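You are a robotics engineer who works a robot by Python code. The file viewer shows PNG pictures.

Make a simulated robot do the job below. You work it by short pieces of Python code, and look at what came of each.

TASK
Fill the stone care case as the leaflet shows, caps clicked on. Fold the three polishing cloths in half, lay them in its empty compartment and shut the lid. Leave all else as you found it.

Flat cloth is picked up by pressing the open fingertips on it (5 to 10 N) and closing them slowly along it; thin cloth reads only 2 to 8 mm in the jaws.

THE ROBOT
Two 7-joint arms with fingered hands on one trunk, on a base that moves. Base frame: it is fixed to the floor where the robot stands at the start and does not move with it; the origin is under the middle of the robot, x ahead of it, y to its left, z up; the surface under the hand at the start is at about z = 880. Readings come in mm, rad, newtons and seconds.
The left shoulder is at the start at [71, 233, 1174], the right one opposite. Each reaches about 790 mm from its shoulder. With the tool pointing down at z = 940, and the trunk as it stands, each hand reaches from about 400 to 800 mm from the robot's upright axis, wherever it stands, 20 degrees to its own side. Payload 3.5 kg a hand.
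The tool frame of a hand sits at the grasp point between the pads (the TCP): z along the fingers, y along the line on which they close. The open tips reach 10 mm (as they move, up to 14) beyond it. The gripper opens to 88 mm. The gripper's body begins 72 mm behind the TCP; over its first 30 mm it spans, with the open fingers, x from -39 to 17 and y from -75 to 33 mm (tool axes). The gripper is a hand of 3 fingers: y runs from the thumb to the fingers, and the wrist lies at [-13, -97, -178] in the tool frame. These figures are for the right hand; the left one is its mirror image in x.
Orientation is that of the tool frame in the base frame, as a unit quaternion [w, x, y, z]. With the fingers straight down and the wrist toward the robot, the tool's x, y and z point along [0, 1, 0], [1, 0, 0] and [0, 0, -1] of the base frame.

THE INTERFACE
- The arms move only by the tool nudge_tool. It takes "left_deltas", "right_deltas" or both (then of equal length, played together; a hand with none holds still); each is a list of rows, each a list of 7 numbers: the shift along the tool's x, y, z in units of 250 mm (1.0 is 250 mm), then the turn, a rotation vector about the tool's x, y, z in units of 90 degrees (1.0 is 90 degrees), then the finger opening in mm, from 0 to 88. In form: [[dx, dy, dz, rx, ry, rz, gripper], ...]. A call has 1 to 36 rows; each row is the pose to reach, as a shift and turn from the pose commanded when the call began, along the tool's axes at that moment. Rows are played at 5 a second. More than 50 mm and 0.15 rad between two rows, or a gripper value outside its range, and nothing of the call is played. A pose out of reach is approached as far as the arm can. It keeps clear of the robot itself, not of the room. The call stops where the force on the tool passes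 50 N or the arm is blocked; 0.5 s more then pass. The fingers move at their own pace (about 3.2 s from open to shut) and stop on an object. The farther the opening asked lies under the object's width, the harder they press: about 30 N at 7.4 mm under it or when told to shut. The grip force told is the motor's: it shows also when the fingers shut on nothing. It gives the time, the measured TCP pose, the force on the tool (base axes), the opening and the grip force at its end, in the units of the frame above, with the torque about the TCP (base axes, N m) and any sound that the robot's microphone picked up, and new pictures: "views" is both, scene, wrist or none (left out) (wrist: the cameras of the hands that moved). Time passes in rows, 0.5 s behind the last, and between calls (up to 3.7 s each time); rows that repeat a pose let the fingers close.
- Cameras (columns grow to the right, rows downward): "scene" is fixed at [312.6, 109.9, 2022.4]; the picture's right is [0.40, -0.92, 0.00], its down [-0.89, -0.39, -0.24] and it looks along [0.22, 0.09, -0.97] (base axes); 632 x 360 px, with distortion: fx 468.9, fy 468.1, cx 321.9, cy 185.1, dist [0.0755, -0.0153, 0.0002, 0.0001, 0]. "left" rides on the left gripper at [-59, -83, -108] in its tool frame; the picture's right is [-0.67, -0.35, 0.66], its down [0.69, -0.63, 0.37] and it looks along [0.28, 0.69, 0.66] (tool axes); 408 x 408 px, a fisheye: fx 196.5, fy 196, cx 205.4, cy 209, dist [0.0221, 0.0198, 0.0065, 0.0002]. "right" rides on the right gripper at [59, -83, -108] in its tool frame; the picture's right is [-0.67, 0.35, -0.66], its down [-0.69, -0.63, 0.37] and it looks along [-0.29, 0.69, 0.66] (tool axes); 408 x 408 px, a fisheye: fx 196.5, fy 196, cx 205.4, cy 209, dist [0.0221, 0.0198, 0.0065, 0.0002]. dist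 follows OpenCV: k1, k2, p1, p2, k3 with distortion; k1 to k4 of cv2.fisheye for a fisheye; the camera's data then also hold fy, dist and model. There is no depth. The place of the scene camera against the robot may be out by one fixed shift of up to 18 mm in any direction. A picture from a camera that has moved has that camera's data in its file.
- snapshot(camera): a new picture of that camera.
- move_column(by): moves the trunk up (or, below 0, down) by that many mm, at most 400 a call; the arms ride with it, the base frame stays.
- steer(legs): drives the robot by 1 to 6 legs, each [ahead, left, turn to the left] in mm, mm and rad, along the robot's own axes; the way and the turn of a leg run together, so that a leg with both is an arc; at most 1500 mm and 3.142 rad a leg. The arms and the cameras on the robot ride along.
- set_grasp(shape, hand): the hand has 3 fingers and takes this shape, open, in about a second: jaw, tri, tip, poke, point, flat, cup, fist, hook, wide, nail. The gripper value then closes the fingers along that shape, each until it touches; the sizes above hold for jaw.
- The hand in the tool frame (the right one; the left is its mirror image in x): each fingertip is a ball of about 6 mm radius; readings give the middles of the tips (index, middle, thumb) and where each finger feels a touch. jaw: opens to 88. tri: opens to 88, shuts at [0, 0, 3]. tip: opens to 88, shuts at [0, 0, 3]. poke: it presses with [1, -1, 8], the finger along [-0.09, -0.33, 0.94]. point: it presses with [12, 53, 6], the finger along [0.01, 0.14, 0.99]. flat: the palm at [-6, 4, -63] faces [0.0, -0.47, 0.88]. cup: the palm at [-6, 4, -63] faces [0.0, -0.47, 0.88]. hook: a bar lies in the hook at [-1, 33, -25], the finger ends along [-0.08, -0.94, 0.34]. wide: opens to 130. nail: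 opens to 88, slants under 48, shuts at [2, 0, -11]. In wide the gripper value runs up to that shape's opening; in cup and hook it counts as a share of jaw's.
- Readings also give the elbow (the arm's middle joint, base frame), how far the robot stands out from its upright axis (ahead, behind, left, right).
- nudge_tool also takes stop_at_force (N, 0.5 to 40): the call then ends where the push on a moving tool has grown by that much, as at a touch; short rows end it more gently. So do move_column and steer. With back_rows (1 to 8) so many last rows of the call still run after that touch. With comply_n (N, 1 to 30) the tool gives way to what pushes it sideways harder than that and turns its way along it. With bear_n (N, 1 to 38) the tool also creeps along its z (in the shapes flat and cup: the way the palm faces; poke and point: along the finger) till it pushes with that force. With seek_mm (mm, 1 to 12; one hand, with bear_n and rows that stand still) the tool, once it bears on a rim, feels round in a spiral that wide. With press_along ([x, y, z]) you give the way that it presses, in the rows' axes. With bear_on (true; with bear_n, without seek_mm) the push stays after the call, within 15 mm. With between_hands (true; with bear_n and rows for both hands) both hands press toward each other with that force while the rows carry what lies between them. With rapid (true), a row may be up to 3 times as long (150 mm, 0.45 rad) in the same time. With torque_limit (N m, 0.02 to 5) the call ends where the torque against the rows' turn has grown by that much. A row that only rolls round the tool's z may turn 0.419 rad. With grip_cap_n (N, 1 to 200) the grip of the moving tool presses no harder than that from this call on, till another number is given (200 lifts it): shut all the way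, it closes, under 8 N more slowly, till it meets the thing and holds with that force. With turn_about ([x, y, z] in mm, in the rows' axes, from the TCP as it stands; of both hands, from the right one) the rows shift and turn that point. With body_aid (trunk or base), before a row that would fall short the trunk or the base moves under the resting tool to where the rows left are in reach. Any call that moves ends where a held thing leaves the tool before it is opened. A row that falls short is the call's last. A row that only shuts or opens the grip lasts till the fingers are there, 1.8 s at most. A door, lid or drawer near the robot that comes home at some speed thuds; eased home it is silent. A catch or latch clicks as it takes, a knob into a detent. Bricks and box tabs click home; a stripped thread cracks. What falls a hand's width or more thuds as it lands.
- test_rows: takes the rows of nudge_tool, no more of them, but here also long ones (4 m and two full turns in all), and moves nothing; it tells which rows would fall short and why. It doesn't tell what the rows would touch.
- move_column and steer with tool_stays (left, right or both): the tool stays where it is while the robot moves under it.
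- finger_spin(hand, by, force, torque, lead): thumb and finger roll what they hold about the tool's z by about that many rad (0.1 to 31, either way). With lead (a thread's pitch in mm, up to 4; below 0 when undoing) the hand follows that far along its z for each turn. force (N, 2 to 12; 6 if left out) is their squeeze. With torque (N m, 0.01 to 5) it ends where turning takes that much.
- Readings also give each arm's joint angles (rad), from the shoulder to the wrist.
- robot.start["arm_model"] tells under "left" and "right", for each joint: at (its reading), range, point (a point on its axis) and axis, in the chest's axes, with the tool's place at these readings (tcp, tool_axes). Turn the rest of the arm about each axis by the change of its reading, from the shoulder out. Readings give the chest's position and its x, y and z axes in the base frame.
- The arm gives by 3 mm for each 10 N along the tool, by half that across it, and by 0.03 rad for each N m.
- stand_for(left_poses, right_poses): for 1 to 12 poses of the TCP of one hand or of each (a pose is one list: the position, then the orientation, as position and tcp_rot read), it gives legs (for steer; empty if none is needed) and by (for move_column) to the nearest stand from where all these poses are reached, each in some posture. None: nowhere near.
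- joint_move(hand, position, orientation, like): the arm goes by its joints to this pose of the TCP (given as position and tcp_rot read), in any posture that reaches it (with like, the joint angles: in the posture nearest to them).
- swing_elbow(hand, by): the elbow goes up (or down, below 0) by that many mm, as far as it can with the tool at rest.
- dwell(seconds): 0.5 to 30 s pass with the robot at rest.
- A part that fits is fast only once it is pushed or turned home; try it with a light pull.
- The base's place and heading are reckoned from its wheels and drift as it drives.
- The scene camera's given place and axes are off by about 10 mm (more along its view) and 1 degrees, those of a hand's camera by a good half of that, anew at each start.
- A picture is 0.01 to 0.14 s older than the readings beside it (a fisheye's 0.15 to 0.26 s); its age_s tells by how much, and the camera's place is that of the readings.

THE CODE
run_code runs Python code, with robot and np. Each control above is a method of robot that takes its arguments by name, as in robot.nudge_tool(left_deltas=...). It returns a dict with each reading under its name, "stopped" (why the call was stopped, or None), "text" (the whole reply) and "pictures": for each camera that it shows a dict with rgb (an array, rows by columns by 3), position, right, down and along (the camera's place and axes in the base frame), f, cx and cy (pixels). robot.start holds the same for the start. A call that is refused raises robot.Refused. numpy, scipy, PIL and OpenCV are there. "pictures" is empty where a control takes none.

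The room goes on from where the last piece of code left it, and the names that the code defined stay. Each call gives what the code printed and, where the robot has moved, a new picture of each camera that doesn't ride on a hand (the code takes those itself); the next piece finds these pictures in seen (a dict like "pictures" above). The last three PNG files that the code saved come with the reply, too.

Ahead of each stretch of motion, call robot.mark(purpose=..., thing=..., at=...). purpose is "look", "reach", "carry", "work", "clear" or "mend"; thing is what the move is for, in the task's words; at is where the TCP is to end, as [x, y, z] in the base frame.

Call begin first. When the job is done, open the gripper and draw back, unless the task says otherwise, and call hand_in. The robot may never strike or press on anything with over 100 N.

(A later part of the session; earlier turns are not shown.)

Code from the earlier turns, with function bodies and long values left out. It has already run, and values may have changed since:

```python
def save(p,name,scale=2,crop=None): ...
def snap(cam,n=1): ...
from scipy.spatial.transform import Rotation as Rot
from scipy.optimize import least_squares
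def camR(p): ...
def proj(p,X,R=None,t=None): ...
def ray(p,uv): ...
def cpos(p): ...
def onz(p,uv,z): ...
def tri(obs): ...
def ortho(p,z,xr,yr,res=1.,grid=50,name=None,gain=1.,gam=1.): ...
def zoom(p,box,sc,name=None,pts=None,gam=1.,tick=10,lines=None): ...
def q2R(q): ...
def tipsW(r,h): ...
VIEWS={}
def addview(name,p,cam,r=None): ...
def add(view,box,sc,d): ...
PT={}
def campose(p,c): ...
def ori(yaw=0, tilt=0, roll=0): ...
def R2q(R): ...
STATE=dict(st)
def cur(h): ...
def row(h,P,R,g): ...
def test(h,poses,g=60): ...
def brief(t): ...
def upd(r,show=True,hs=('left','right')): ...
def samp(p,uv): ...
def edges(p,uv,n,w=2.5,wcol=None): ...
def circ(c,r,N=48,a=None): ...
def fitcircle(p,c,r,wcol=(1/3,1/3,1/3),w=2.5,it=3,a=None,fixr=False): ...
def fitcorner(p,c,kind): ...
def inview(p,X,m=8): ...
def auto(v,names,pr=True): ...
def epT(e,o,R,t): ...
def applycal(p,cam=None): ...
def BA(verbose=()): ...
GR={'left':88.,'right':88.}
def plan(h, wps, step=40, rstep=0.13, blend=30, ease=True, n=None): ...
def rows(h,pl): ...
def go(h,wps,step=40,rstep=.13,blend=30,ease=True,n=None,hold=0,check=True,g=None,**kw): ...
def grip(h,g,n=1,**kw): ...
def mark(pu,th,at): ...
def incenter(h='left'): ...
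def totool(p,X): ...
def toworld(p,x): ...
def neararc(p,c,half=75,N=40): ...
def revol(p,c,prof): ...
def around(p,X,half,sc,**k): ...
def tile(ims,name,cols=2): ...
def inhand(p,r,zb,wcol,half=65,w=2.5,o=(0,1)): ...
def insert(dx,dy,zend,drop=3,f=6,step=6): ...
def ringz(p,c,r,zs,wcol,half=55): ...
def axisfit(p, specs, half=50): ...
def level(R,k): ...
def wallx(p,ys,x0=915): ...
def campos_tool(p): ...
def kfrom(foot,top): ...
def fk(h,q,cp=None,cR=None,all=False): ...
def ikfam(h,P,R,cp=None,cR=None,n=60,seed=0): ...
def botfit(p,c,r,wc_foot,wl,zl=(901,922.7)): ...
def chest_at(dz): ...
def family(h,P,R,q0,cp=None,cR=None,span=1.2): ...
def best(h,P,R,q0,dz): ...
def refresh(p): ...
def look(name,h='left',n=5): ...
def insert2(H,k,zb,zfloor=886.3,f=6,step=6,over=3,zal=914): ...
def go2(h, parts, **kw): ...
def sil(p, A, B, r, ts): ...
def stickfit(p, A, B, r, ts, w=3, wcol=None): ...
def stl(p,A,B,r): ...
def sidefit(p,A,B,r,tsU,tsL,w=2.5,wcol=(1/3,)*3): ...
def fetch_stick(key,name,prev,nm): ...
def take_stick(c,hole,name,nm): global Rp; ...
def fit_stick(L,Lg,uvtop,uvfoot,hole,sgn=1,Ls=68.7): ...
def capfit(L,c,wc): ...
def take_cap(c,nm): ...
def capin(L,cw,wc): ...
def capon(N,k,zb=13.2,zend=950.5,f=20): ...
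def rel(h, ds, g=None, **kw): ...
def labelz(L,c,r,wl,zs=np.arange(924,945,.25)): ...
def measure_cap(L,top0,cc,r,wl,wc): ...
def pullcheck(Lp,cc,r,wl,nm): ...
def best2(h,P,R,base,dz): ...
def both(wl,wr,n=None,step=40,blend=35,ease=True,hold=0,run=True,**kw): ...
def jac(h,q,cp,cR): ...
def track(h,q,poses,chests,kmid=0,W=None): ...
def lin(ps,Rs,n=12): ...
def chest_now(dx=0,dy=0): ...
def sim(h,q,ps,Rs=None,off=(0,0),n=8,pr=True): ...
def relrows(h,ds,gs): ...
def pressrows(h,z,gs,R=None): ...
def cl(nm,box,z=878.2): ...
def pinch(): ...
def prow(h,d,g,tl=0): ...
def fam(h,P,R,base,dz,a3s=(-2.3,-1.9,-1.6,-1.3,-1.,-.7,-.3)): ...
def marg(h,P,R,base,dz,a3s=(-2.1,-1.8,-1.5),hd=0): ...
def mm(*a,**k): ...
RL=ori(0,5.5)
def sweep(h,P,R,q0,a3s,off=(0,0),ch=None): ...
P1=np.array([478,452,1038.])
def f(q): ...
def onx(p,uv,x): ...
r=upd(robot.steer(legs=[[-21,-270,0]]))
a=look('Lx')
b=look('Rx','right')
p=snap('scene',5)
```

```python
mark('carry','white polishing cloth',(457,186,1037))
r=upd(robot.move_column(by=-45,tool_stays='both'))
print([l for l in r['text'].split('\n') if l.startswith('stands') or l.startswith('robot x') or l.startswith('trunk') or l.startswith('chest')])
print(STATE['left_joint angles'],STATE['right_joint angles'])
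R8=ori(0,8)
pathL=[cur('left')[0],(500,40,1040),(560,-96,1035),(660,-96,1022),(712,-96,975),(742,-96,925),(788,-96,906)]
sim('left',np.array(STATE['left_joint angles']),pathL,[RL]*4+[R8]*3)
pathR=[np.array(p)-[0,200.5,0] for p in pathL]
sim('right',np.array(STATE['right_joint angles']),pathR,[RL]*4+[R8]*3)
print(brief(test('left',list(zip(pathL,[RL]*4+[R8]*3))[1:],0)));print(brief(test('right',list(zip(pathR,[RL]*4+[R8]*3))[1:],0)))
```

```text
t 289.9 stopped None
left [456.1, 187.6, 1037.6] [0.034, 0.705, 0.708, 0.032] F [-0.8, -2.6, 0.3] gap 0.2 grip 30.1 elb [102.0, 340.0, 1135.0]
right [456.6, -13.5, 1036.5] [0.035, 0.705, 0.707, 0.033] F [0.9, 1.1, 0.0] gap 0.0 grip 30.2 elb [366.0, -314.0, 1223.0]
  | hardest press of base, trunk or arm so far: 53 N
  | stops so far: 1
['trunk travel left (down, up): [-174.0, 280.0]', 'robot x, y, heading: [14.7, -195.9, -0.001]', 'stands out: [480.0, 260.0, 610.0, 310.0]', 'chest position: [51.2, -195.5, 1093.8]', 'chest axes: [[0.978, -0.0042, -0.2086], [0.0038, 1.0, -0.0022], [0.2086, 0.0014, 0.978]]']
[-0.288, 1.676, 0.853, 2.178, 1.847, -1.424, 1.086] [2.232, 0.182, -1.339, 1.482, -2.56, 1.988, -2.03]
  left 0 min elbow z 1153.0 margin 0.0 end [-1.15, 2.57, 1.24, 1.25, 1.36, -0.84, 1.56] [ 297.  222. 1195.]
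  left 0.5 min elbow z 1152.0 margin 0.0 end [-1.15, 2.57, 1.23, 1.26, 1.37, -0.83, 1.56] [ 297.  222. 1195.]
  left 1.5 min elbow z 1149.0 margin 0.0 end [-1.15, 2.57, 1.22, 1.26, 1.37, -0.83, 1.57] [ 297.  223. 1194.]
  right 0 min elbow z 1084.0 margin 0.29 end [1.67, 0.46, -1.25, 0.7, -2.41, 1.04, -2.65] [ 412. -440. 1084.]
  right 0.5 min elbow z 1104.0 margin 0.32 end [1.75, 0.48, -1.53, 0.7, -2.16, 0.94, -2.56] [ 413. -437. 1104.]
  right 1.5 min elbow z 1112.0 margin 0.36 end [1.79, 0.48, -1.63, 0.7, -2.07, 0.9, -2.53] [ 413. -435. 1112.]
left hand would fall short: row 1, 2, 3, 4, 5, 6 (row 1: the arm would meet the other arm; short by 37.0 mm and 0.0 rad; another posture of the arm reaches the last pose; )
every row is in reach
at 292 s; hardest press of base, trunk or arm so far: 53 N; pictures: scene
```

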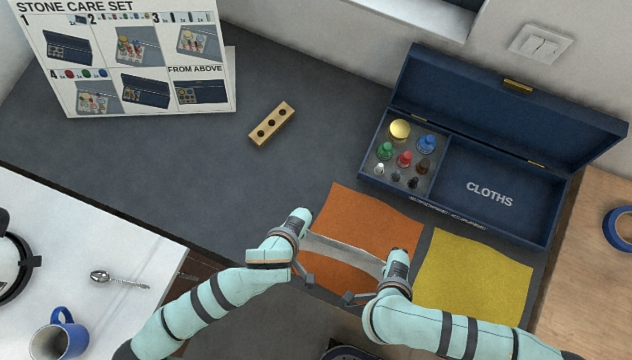

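```python
cp,cR=chest_now();P0,R0=cur('left');q=np.array(STATE['left_joint angles'])
for q2 in(1.55,1.45,1.35,1.2):
    def f(q):
        a,b=fk('left',q,cp,cR);return np.r_[(a-P0)/100,Rot.from_matrix(R0.T@b).as_rotvec(),q[1]-q2]
    q=least_squares(f,q).x;print(q.round(2).tolist(),fk('left',q,cp,cR,True)[2][3].round().tolist())
    sim('left',q,pathL,[RL]*4+[R8]*3)
```

```text
[0.08, 1.55, 0.59, 2.19, 1.87, -1.64, 1.14] [123.0, 346.0, 1091.0]
  left 0 min elbow z 1111.0 margin 0.0 end [-1.15, 2.57, 1.24, 1.25, 1.36, -0.84, 1.56] [ 297.  222. 1195.]
  left 0.5 min elbow z 1110.0 margin 0.0 end [-1.15, 2.57, 1.23, 1.26, 1.37, -0.83, 1.56] [ 297.  222. 1195.]
  left 1.5 min elbow z 1108.0 margin 0.0 end [-1.15, 2.57, 1.22, 1.26, 1.37, -0.83, 1.57] [ 297.  223. 1194.]
[0.23, 1.45, 0.52, 2.2, 1.89, -1.79, 1.19] [139.0, 343.0, 1062.0]
  left 0 min elbow z 1039.0 margin 0.23 end [1.55, 0.41, -0.87, 0.72, 1.03, -1.18, 0.99] [ 410.   44. 1053.]
  left 0.5 min elbow z 1034.0 margin 0.23 end [1.53, 0.38, -0.77, 0.71, 0.96, -1.21, 0.96] [ 409.   41. 1046.]
  left 1.5 min elbow z 1021.0 margin 0.23 end [1.49, 0.34, -0.62, 0.71, 0.85, -1.25, 0.92] [ 407.   34. 1036.]
[0.34, 1.35, 0.49, 2.21, 1.92, -1.96, 1.23] [156.0, 336.0, 1035.0]
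  left 0 min elbow z 1032.0 margin 0.23 end [1.54, 0.4, -0.82, 0.71, 0.99, -1.2, 0.98] [ 410.   43. 1050.]
  left 0.5 min elbow z 1033.0 margin 0.23 end [1.53, 0.38, -0.76, 0.71, 0.95, -1.21, 0.96] [ 409.   40. 1046.]
  left 1.5 min elbow z 1021.0 margin 0.23 end [1.49, 0.34, -0.62, 0.71, 0.85, -1.25, 0.92] [ 407.   34. 1036.]
[0.46, 1.2, 0.48, 2.21, 1.98, -2.21, 1.32] [184.0, 320.0, 998.0]
  left 0 min elbow z 1007.0 margin 0.23 end [1.52, 0.37, -0.74, 0.71, 0.93, -1.22, 0.95] [ 409.   39. 1044.]
  left 0.5 min elbow z 1010.0 margin 0.23 end [1.52, 0.38, -0.75, 0.71, 0.94, -1.22, 0.96] [ 409.   40. 1045.]
  left 1.5 min elbow z 1017.0 margin 0.23 end [1.49, 0.34, -0.62, 0.71, 0.85, -1.25, 0.92] [ 407.   34. 1036.]
at 292 s; hardest press of base, trunk or arm so far: 53 N; pictures: none, as the robot has not moved
```

```python
r=upd(robot.swing_elbow(hand='left',by=-90))
print(STATE['left_joint angles'],STATE['right_joint angles'])
def wps(path,Rs,dy=0,g=0): return [(np.array(p,float)+[0,dy,0],R,g) for p,R in zip(path,Rs)]
pA=[(500,40,1040),(565,-96,1035),(600,-96,1032)]
r=both(wps(pA,[RL]*3),wps(pA,[RL]*3,-200.5),step=30,blend=50,run=False)
pF=pathL[1:]
r=both(wps(pF,[RL]*3+[R8]*3),wps(pF,[RL]*3+[R8]*3,-200.5),step=30,blend=50,run=False)
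```

```text
t 294.1 stopped None
left [456.6, 187.4, 1037.1] [0.033, 0.705, 0.708, 0.031] F [-2.1, -2.0, 0.2] gap 0.0 grip 29.6 elb [148.0, 337.0, 1047.0]
right [457.2, -13.6, 1035.9] [0.035, 0.705, 0.707, 0.032] F [-0.7, -1.1, -1.9] gap 0.0 grip 29.7 elb [366.0, -314.0, 1223.0]
  | hardest press of base, trunk or arm so far: 53 N
  | stops so far: 1
[0.288, 1.391, 0.517, 2.21, 1.915, -1.899, 1.22] [2.229, 0.182, -1.339, 1.484, -2.56, 1.986, -2.03]
NOT RUN: every row is in reach
left fingertips at the last pose, as now bent (base frame): [[604.0, -101.0, 1030.0], [603.0, -85.0, 1029.0], [596.0, -94.0, 1031.0]]
right fingertips at the last pose, as now bent (base frame): [[604.0, -290.0, 1028.0], [604.0, -305.0, 1029.0], [598.0, -296.0, 1029.0]]
NOT RUN: every row is in reach
left fingertips at the last pose, as now bent (base frame): [[793.0, -100.0, 905.0], [792.0, -84.0, 904.0], [784.0, -93.0, 905.0]]
right fingertips at the last pose, as now bent (base frame): [[792.0, -290.0, 902.0], [792.0, -305.0, 903.0], [786.0, -296.0, 903.0]]
at 295 s; hardest press of base, trunk or arm so far: 53 N; pictures: scene
```

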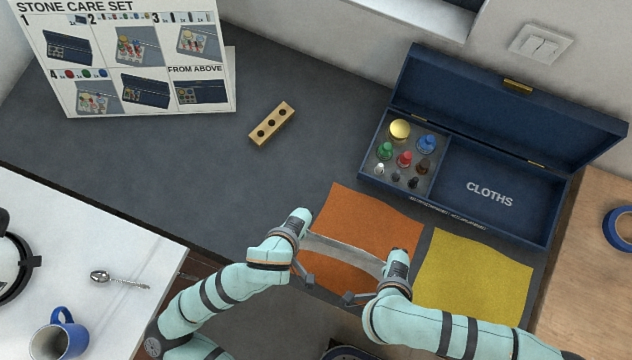

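```python
mark('carry','white polishing cloth',(788,-96,906))
pA=[(500,40,1040),(565,-96,1035),(660,-96,1022),(712,-96,975)]
RA=[RL]*3+[R8]
r=both(wps(pA,RA),wps(pA,RA,-200.5),step=28,blend=50)
print(STATE['left_joint angles'],STATE['right_joint angles'])
def two(name='a.png'):
    a=look('Lx');b=look('Rx','right');del VIEWS['Lx'],VIEWS['Rx']
    tile([zoom(p,(0,0,408,408),2,gam=.8,tick=50) for p in(a,b)],name);return a,b
def top(z=890,box=((600,880),(-380,20)),name='s.png',res=.45,gam=.8):
    p=snap('scene',6); p['cam']='scene'; applycal(p);ortho(p,z,box[0],box[1],res,25,name,gam=gam);return p
a,b=two();p=top(934)
```

```text
t 300.9 stopped None
left [712.4, -95.3, 974.6] [0.049, 0.705, 0.705, 0.051] F [-1.2, -0.7, -0.1] gap 0.0 grip 30.2 elb [399.0, 115.0, 1049.0]
right [712.2, -295.8, 974.6] [0.051, 0.705, 0.706, 0.049] F [-2.5, -2.2, 0.8] gap 0.0 grip 29.9 elb [395.0, -523.0, 1151.0]
  | left joints allow a turn about the tool's z of: [1.571, -1.222]
  | right joints allow a turn about the tool's z of: [1.222, -0.524]
  | hardest press of base, trunk or arm so far: 53 N
  | stops so far: 1
[1.45, 0.628, -0.757, 1.368, 1.169, -1.691, 1.365] [1.81, 0.791, -1.405, 1.363, -2.466, 1.297, -2.372]
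at 301 s; hardest press of base, trunk or arm so far: 53 N; pictures: scene, a.png, s.png
```

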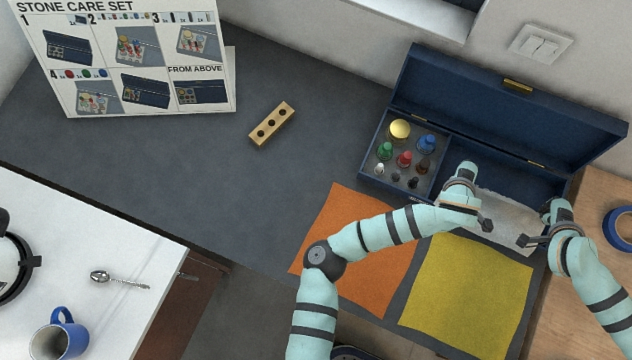

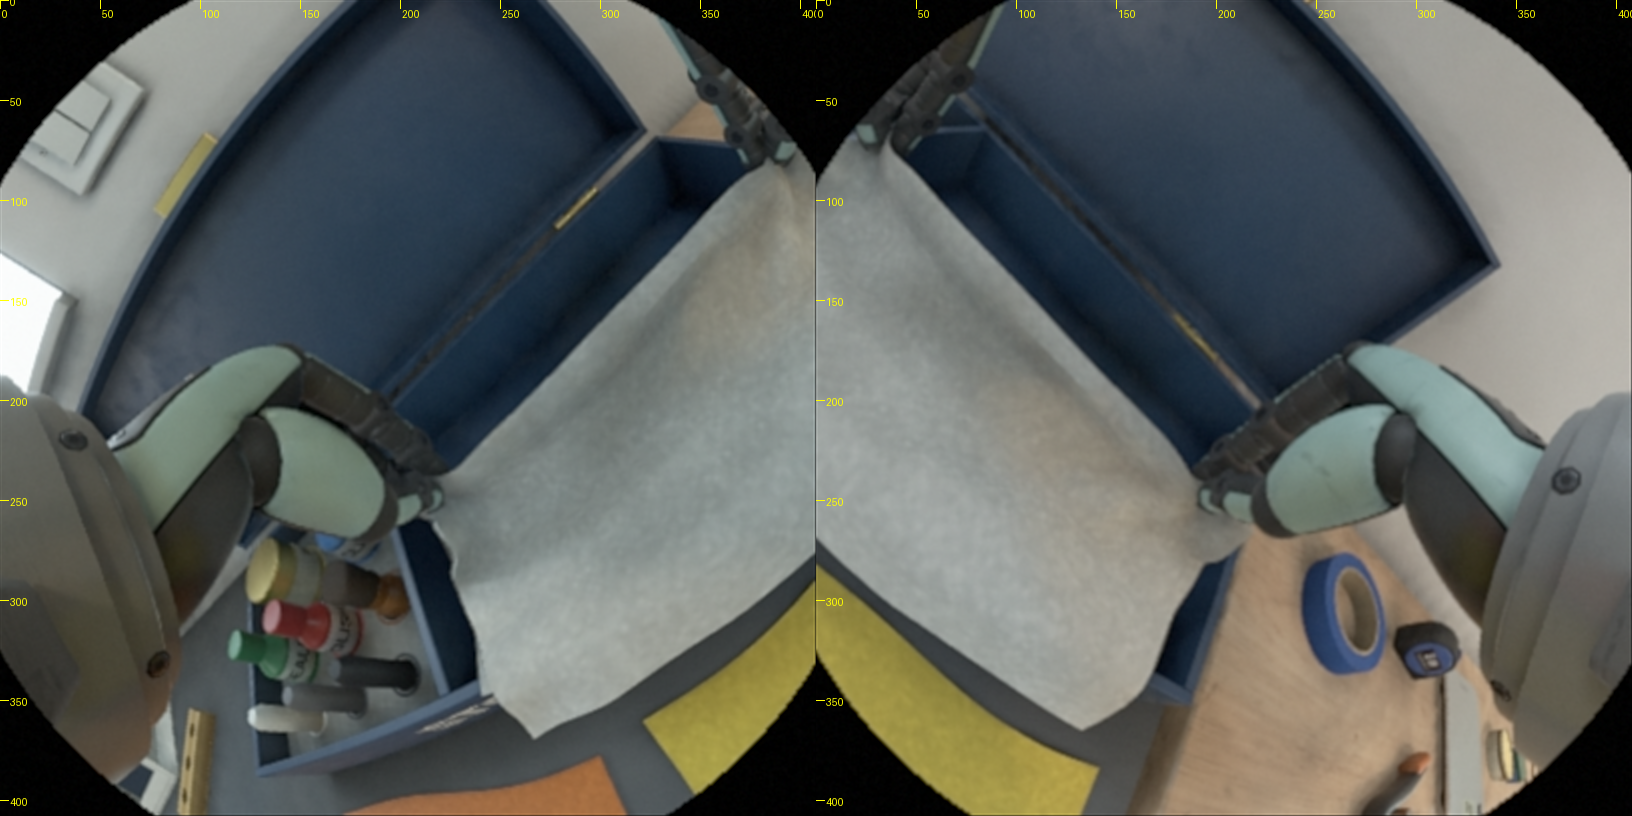

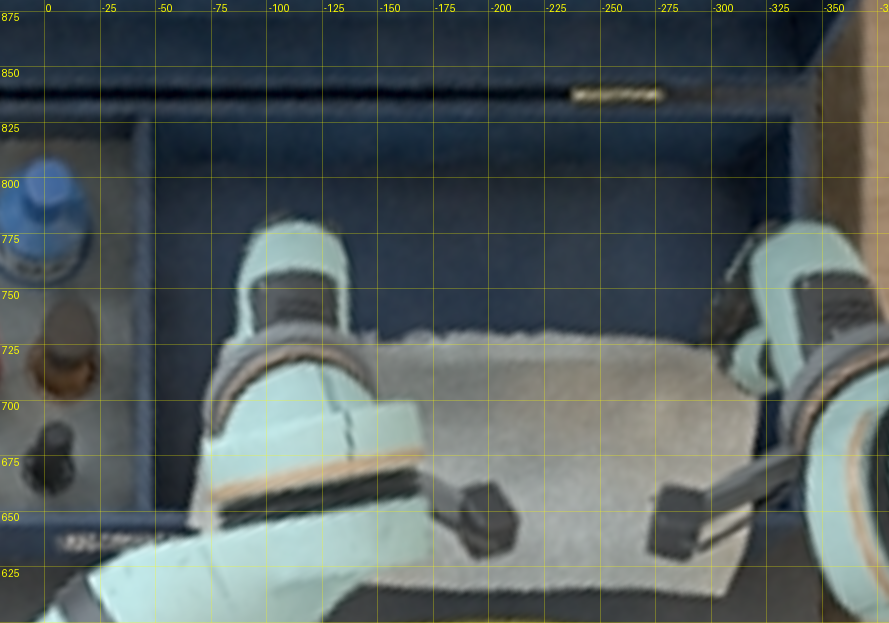

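```python
pB=[(742,-95.5,925),(788,-95.5,906)]
r=both(wps(pB,[R8]*2),wps(pB,[R8]*2,-200.5),step=18,blend=20)
a,b=two();p=top(895)
```

```text
t 303.9 stopped None
left [788.3, -96.0, 906.2] [0.049, 0.705, 0.705, 0.051] F [-2.1, -0.3, 0.2] gap 0.0 grip 30.2 elb [409.0, 50.0, 1047.0]
right [787.9, -296.1, 905.9] [0.049, 0.707, 0.704, 0.05] F [-1.7, -1.9, 0.7] gap 0.0 grip 29.9 elb [412.0, -450.0, 1096.0]
  | left joints allow a turn about the tool's z of: [0.698, -0.524]
  | right joints allow a turn about the tool's z of: [0.524, -0.175]
  | hardest press of base, trunk or arm so far: 53 N
  | stops so far: 1
at 305 s; hardest press of base, trunk or arm so far: 53 N; pictures: scene, a.png, s.png
```

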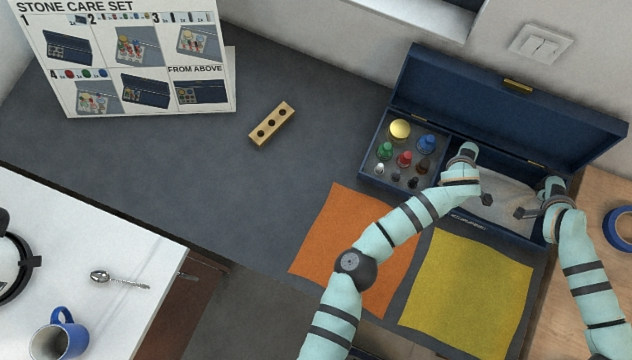

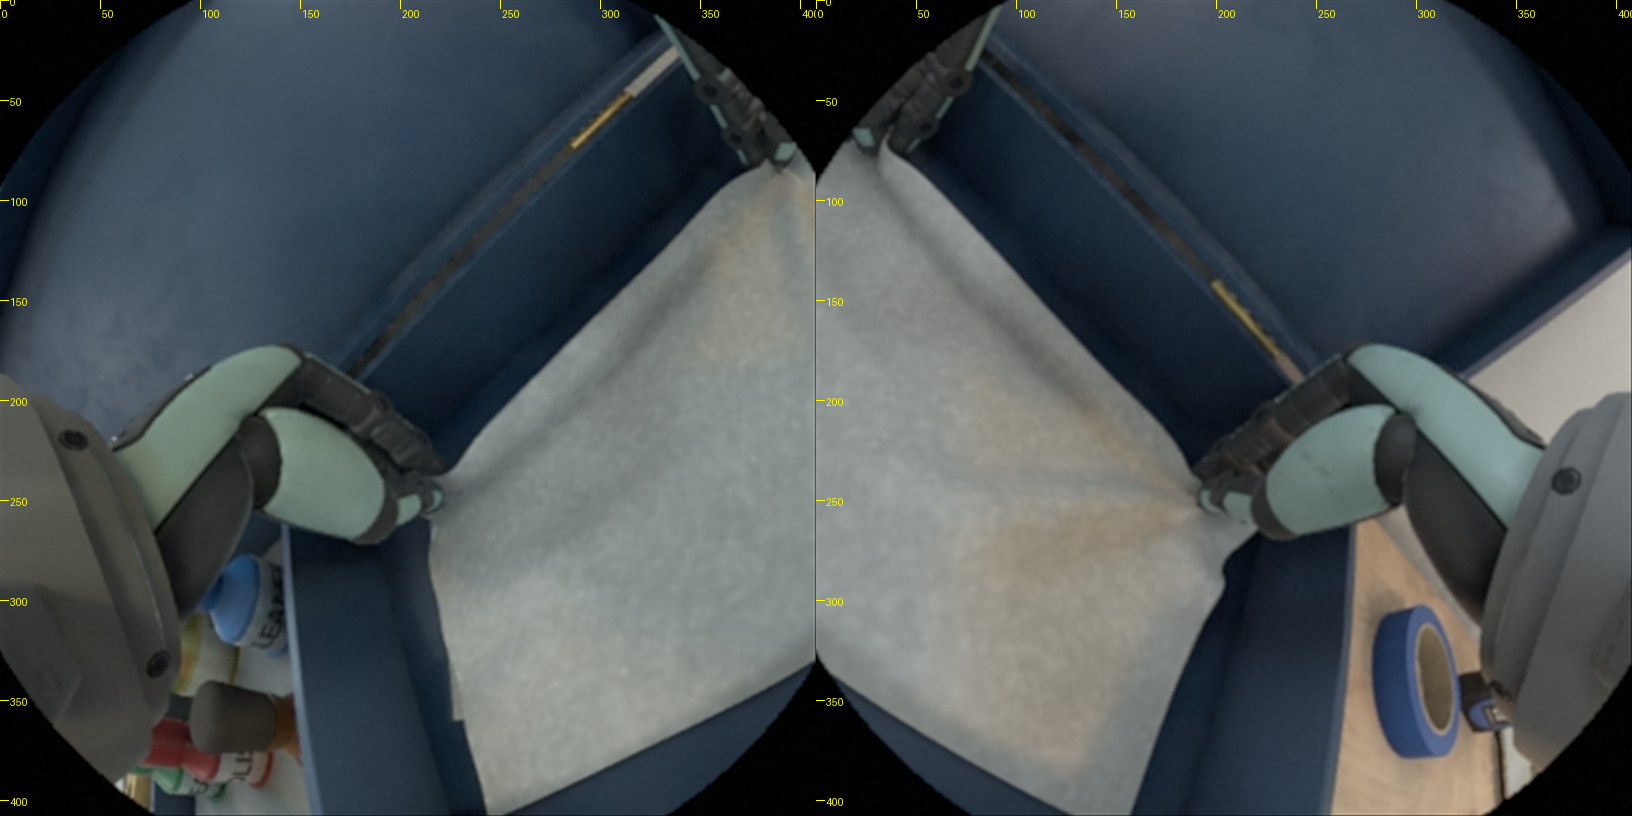

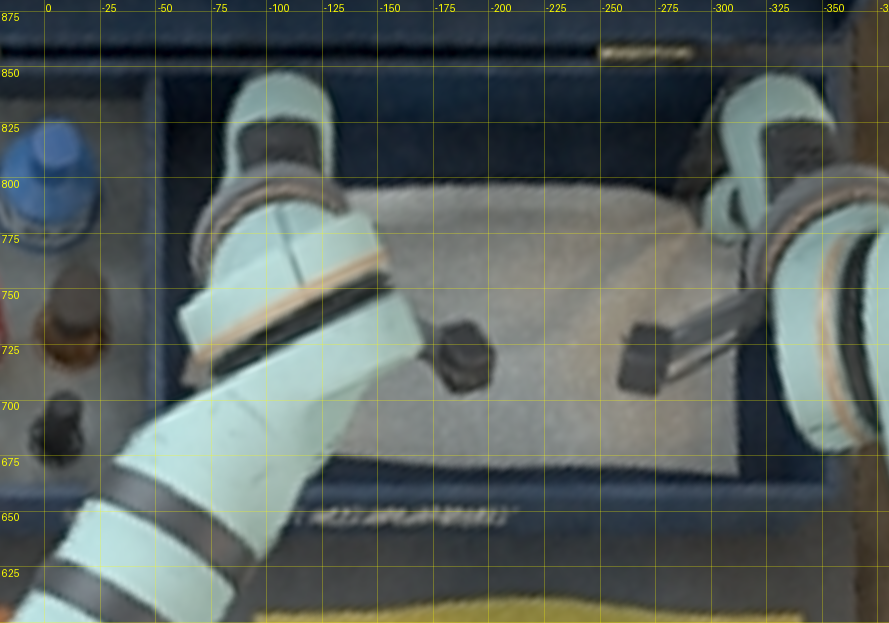

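```python
tile([ortho(p,889,(640,840),(-345,-35),.38,25,gam=.9) for p in(a,b)],'b.png')
print(onz(a,np.array((227,360.)),888).round().tolist())
```

```text
[712.0, -63.0, 888.0]
at 305 s; hardest press of base, trunk or arm so far: 53 N; pictures: b.png
```

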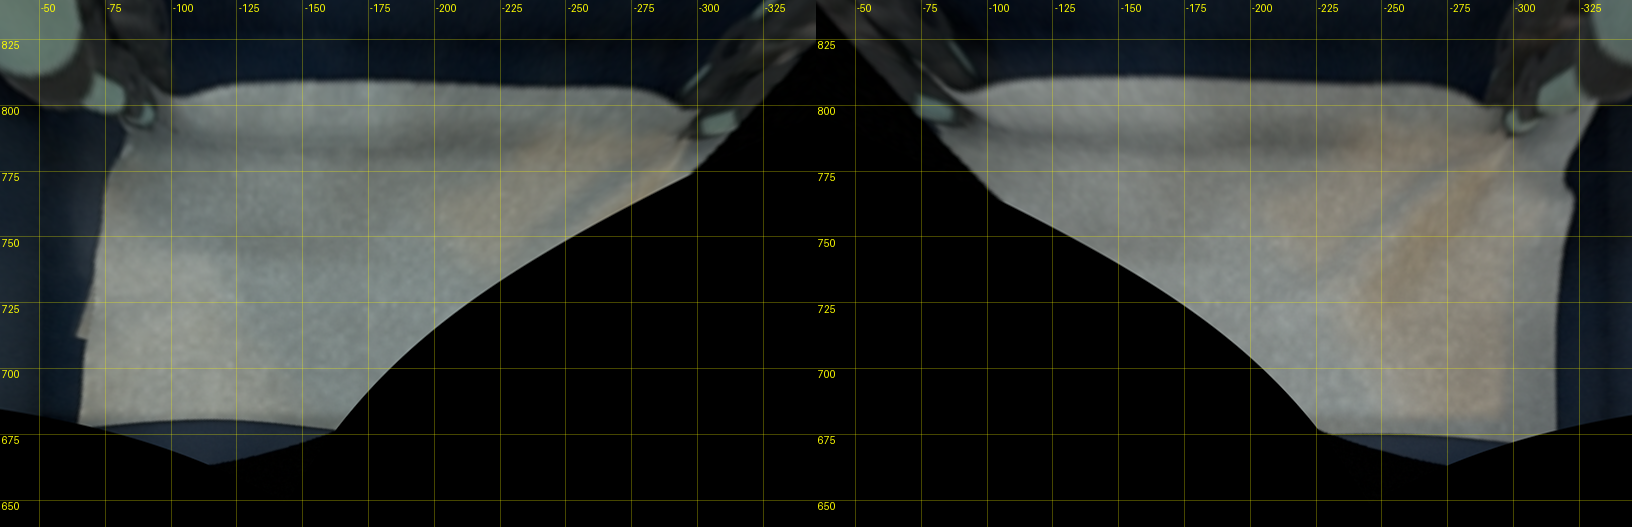

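```python
mark('clear','white polishing cloth',(780,-96,945))
pl,_=cur('left');pr,_=cur('right')
def wr_(p): return [(p+[0,0,0],None,22)]
rl=relrows('left',[(0,0,0),(0,0,0),(0,0,4),(-1,0,14),(-4,0,28),(-8,0,38)],[22]*6)
rr=relrows('right',[(0,0,0),(0,0,0),(0,0,4),(-1,0,14),(-4,0,28),(-8,0,38)],[22]*6)
r=upd(robot.nudge_tool(left_deltas=rl,right_deltas=rr));GR['left']=GR['right']=22
a,b=two();p=top(892)
tile([ortho(p,889,(640,840),(-345,-35),.38,25,gam=.9) for p in(a,b)],'b.png')
```

```text
t 307.4 stopped None
left [780.4, -95.9, 944.2] [0.049, 0.705, 0.705, 0.051] F [-0.9, -0.6, 0.5] gap 22.3 grip 0.0 elb [410.0, 60.0, 1060.0]
right [779.9, -297.0, 943.9] [0.049, 0.707, 0.704, 0.05] F [-2.4, -2.9, -0.2] gap 22.3 grip 0.1 elb [411.0, -464.0, 1115.0]
  | left joints allow a turn about the tool's z of: [0.698, -0.698]
  | right joints allow a turn about the tool's z of: [0.698, -0.175]
  | hardest press of base, trunk or arm so far: 53 N
  | stops so far: 1
at 307 s; hardest press of base, trunk or arm so far: 53 N; pictures: scene, a.png, s.png, b.png
```

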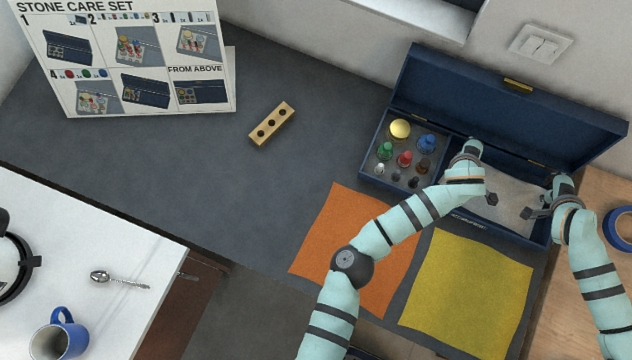

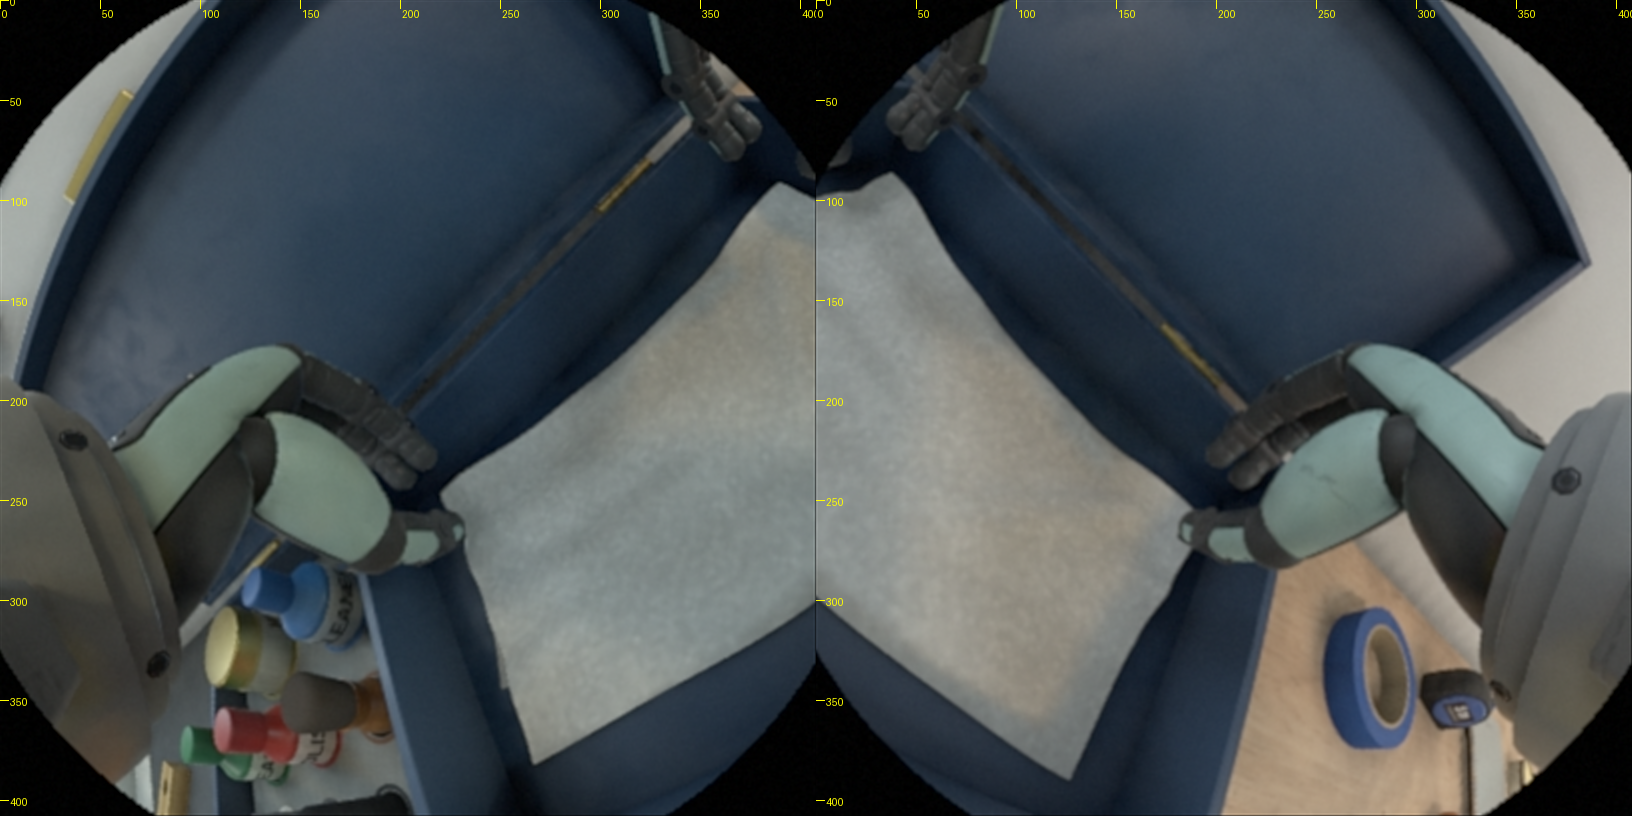

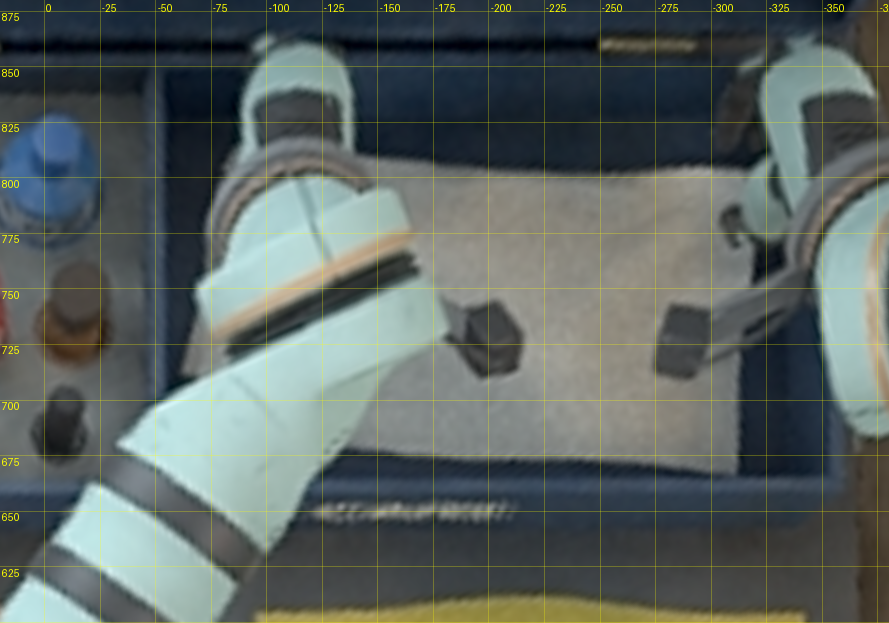

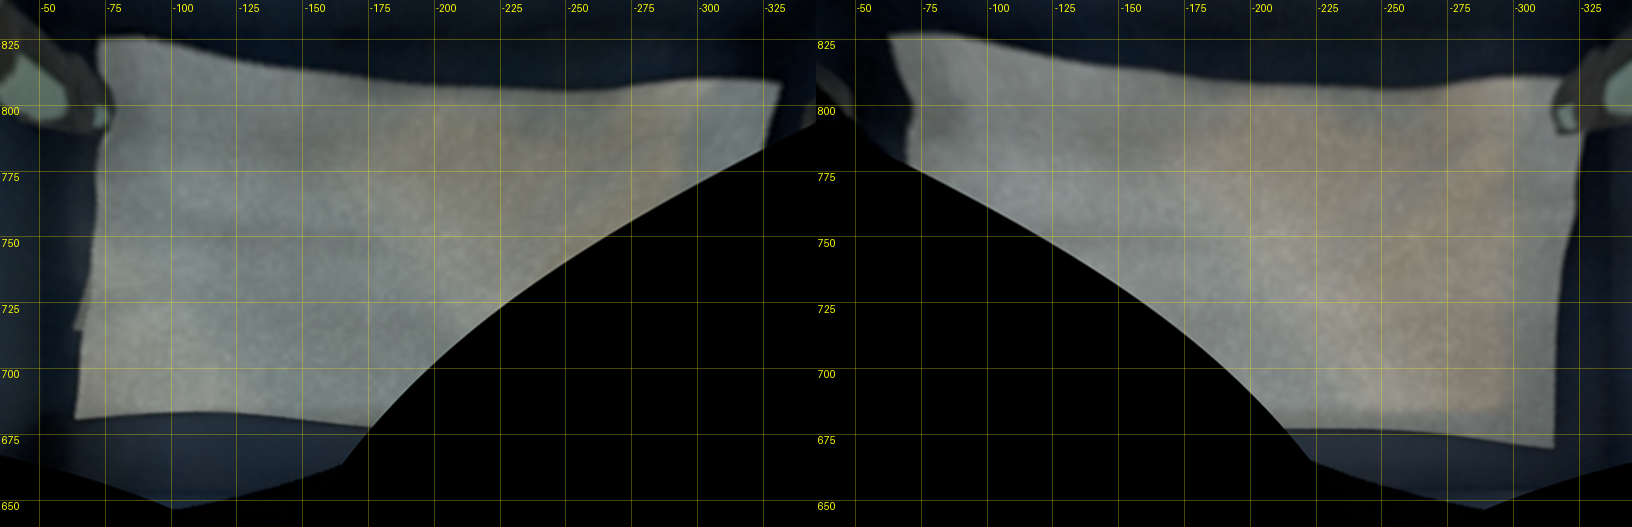

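```python
X,e=tri([(a,np.array((221,246.))),(b,np.array((38,86.)))]);print('left fold corner',X.round().tolist(),e)
R15=ori(0,15)
mark('work','white polishing cloth',(805,-96,906))
r=both([((784,-97,925),R15,6),((784,-97,911),R15,6)],[((779,-292,925),R15,6),((779,-292,911),R15,6)],n=4,blend=6)
N=5
dl=[np.zeros(3)]*4+[np.array([20,0,0.])*(i+1)/N for i in range(N)]
dr=[np.zeros(3)]*4+[np.array([18,0,0.])*(i+1)/N for i in range(N)]
rl=relrows('left',dl,[6]*len(dl));rr=relrows('right',dr,[6]*len(dr))
t=robot.test_rows(left_deltas=rl,right_deltas=rr)['text'];print(brief(t))
if t.startswith('every row'):
    r=upd(robot.nudge_tool(left_deltas=rl,right_deltas=rr,bear_n=4))
a,b=two()
tile([ortho(p,889,(640,840),(-345,-35),.38,25,gam=.9) for p in(a,b)],'b.png')
```

```text
left fold corner [810.0, -82.0, 905.0] [array([-0.3, -0.4]), array([-0.4,  0.3])]
t 308.7 stopped None
left [782.9, -97.0, 911.5] [0.093, 0.704, 0.699, 0.087] F [-1.0, -0.4, 0.2] gap 7.1 grip 0.0 elb [402.0, 77.0, 1029.0]
right [778.9, -291.9, 911.2] [0.091, 0.701, 0.701, 0.092] F [-1.8, -0.1, 0.1] gap 10.7 grip 20.6 elb [409.0, -480.1, 1094.0]
  | left joints allow a turn about the tool's z of: [0.873, -0.873]
  | right joints allow a turn about the tool's z of: [0.873, -0.349]
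  | hardest press of base, trunk or arm so far: 53 N
  | stops so far: 1
every row is in reach
t 311.1 stopped None
left [802.1, -97.9, 906.6] [0.098, 0.702, 0.699, 0.093] F [-16.8, -0.5, 1.6] gap 4.2 grip 0.0 elb [407.0, 51.0, 1038.0]
right [796.7, -291.5, 904.5] [0.092, 0.701, 0.701, 0.093] F [-2.1, -0.7, 0.6] gap 5.7 grip 0.0 elb [411.0, -452.0, 1084.0]
  | left_touch: [-, [10.1, 35.9, -23.6], -]
  | left joints allow a turn about the tool's z of: [0.524, -0.524]
  | right joints allow a turn about the tool's z of: [0.524, -0.349]
  | hardest press of base, trunk or arm so far: 53 N
  | stops so far: 1
at 312 s; hardest press of base, trunk or arm so far: 53 N; pictures: scene, a.png, b.png
```

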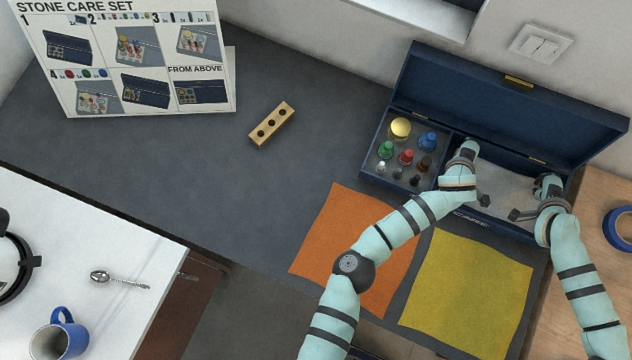

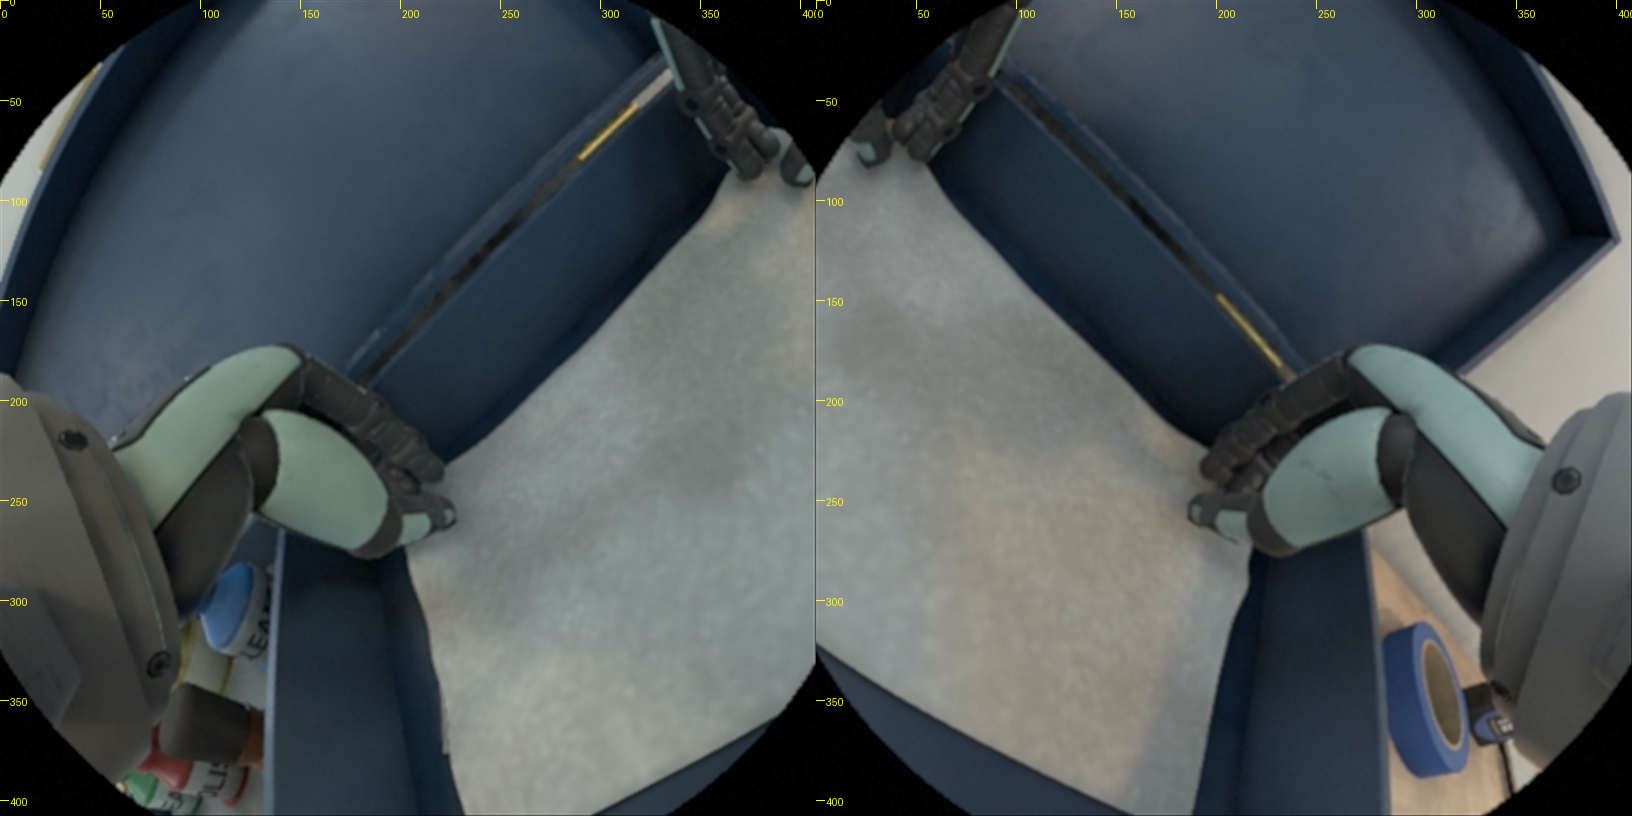

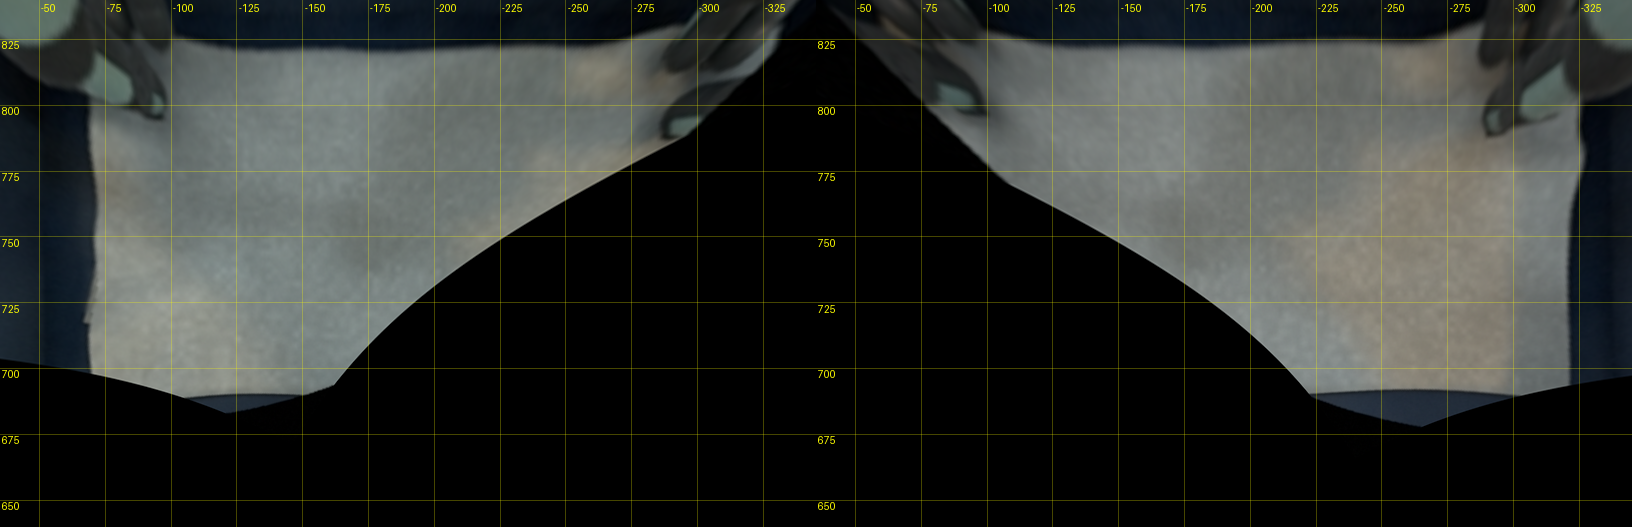

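```python
mark('clear','white polishing cloth',(775,-97,935))
rl=relrows('left',[(-4,0,6),(-12,0,18),(-24,0,28)],[6]*3)
rr=relrows('right',[(-1,0,6),(-8,0,18),(-20,0,30)],[6]*3)
r=upd(robot.nudge_tool(left_deltas=rl,right_deltas=rr))
a,b=two();p=top(934,box=((600,880),(-380,160)),res=.45)
tile([ortho(p,889,(640,840),(-345,-35),.38,25,gam=.9) for p in(a,b)],'b.png')
```

```text
t 313.0 stopped None
left [781.6, -96.7, 932.7] [0.092, 0.703, 0.699, 0.089] F [-0.6, -1.0, 0.8] gap 5.9 grip 0.2 elb [404.0, 78.0, 1037.0]
right [778.9, -291.8, 932.5] [0.091, 0.701, 0.701, 0.092] F [-1.0, -2.7, 0.7] gap 7.1 grip 0.2 elb [408.0, -482.0, 1107.0]
  | left joints allow a turn about the tool's z of: [1.047, -0.873]
  | right joints allow a turn about the tool's z of: [0.873, -0.349]
  | hardest press of base, trunk or arm so far: 53 N
  | stops so far: 1
at 313 s; hardest press of base, trunk or arm so far: 53 N; pictures: scene, a.png, s.png, b.png
```

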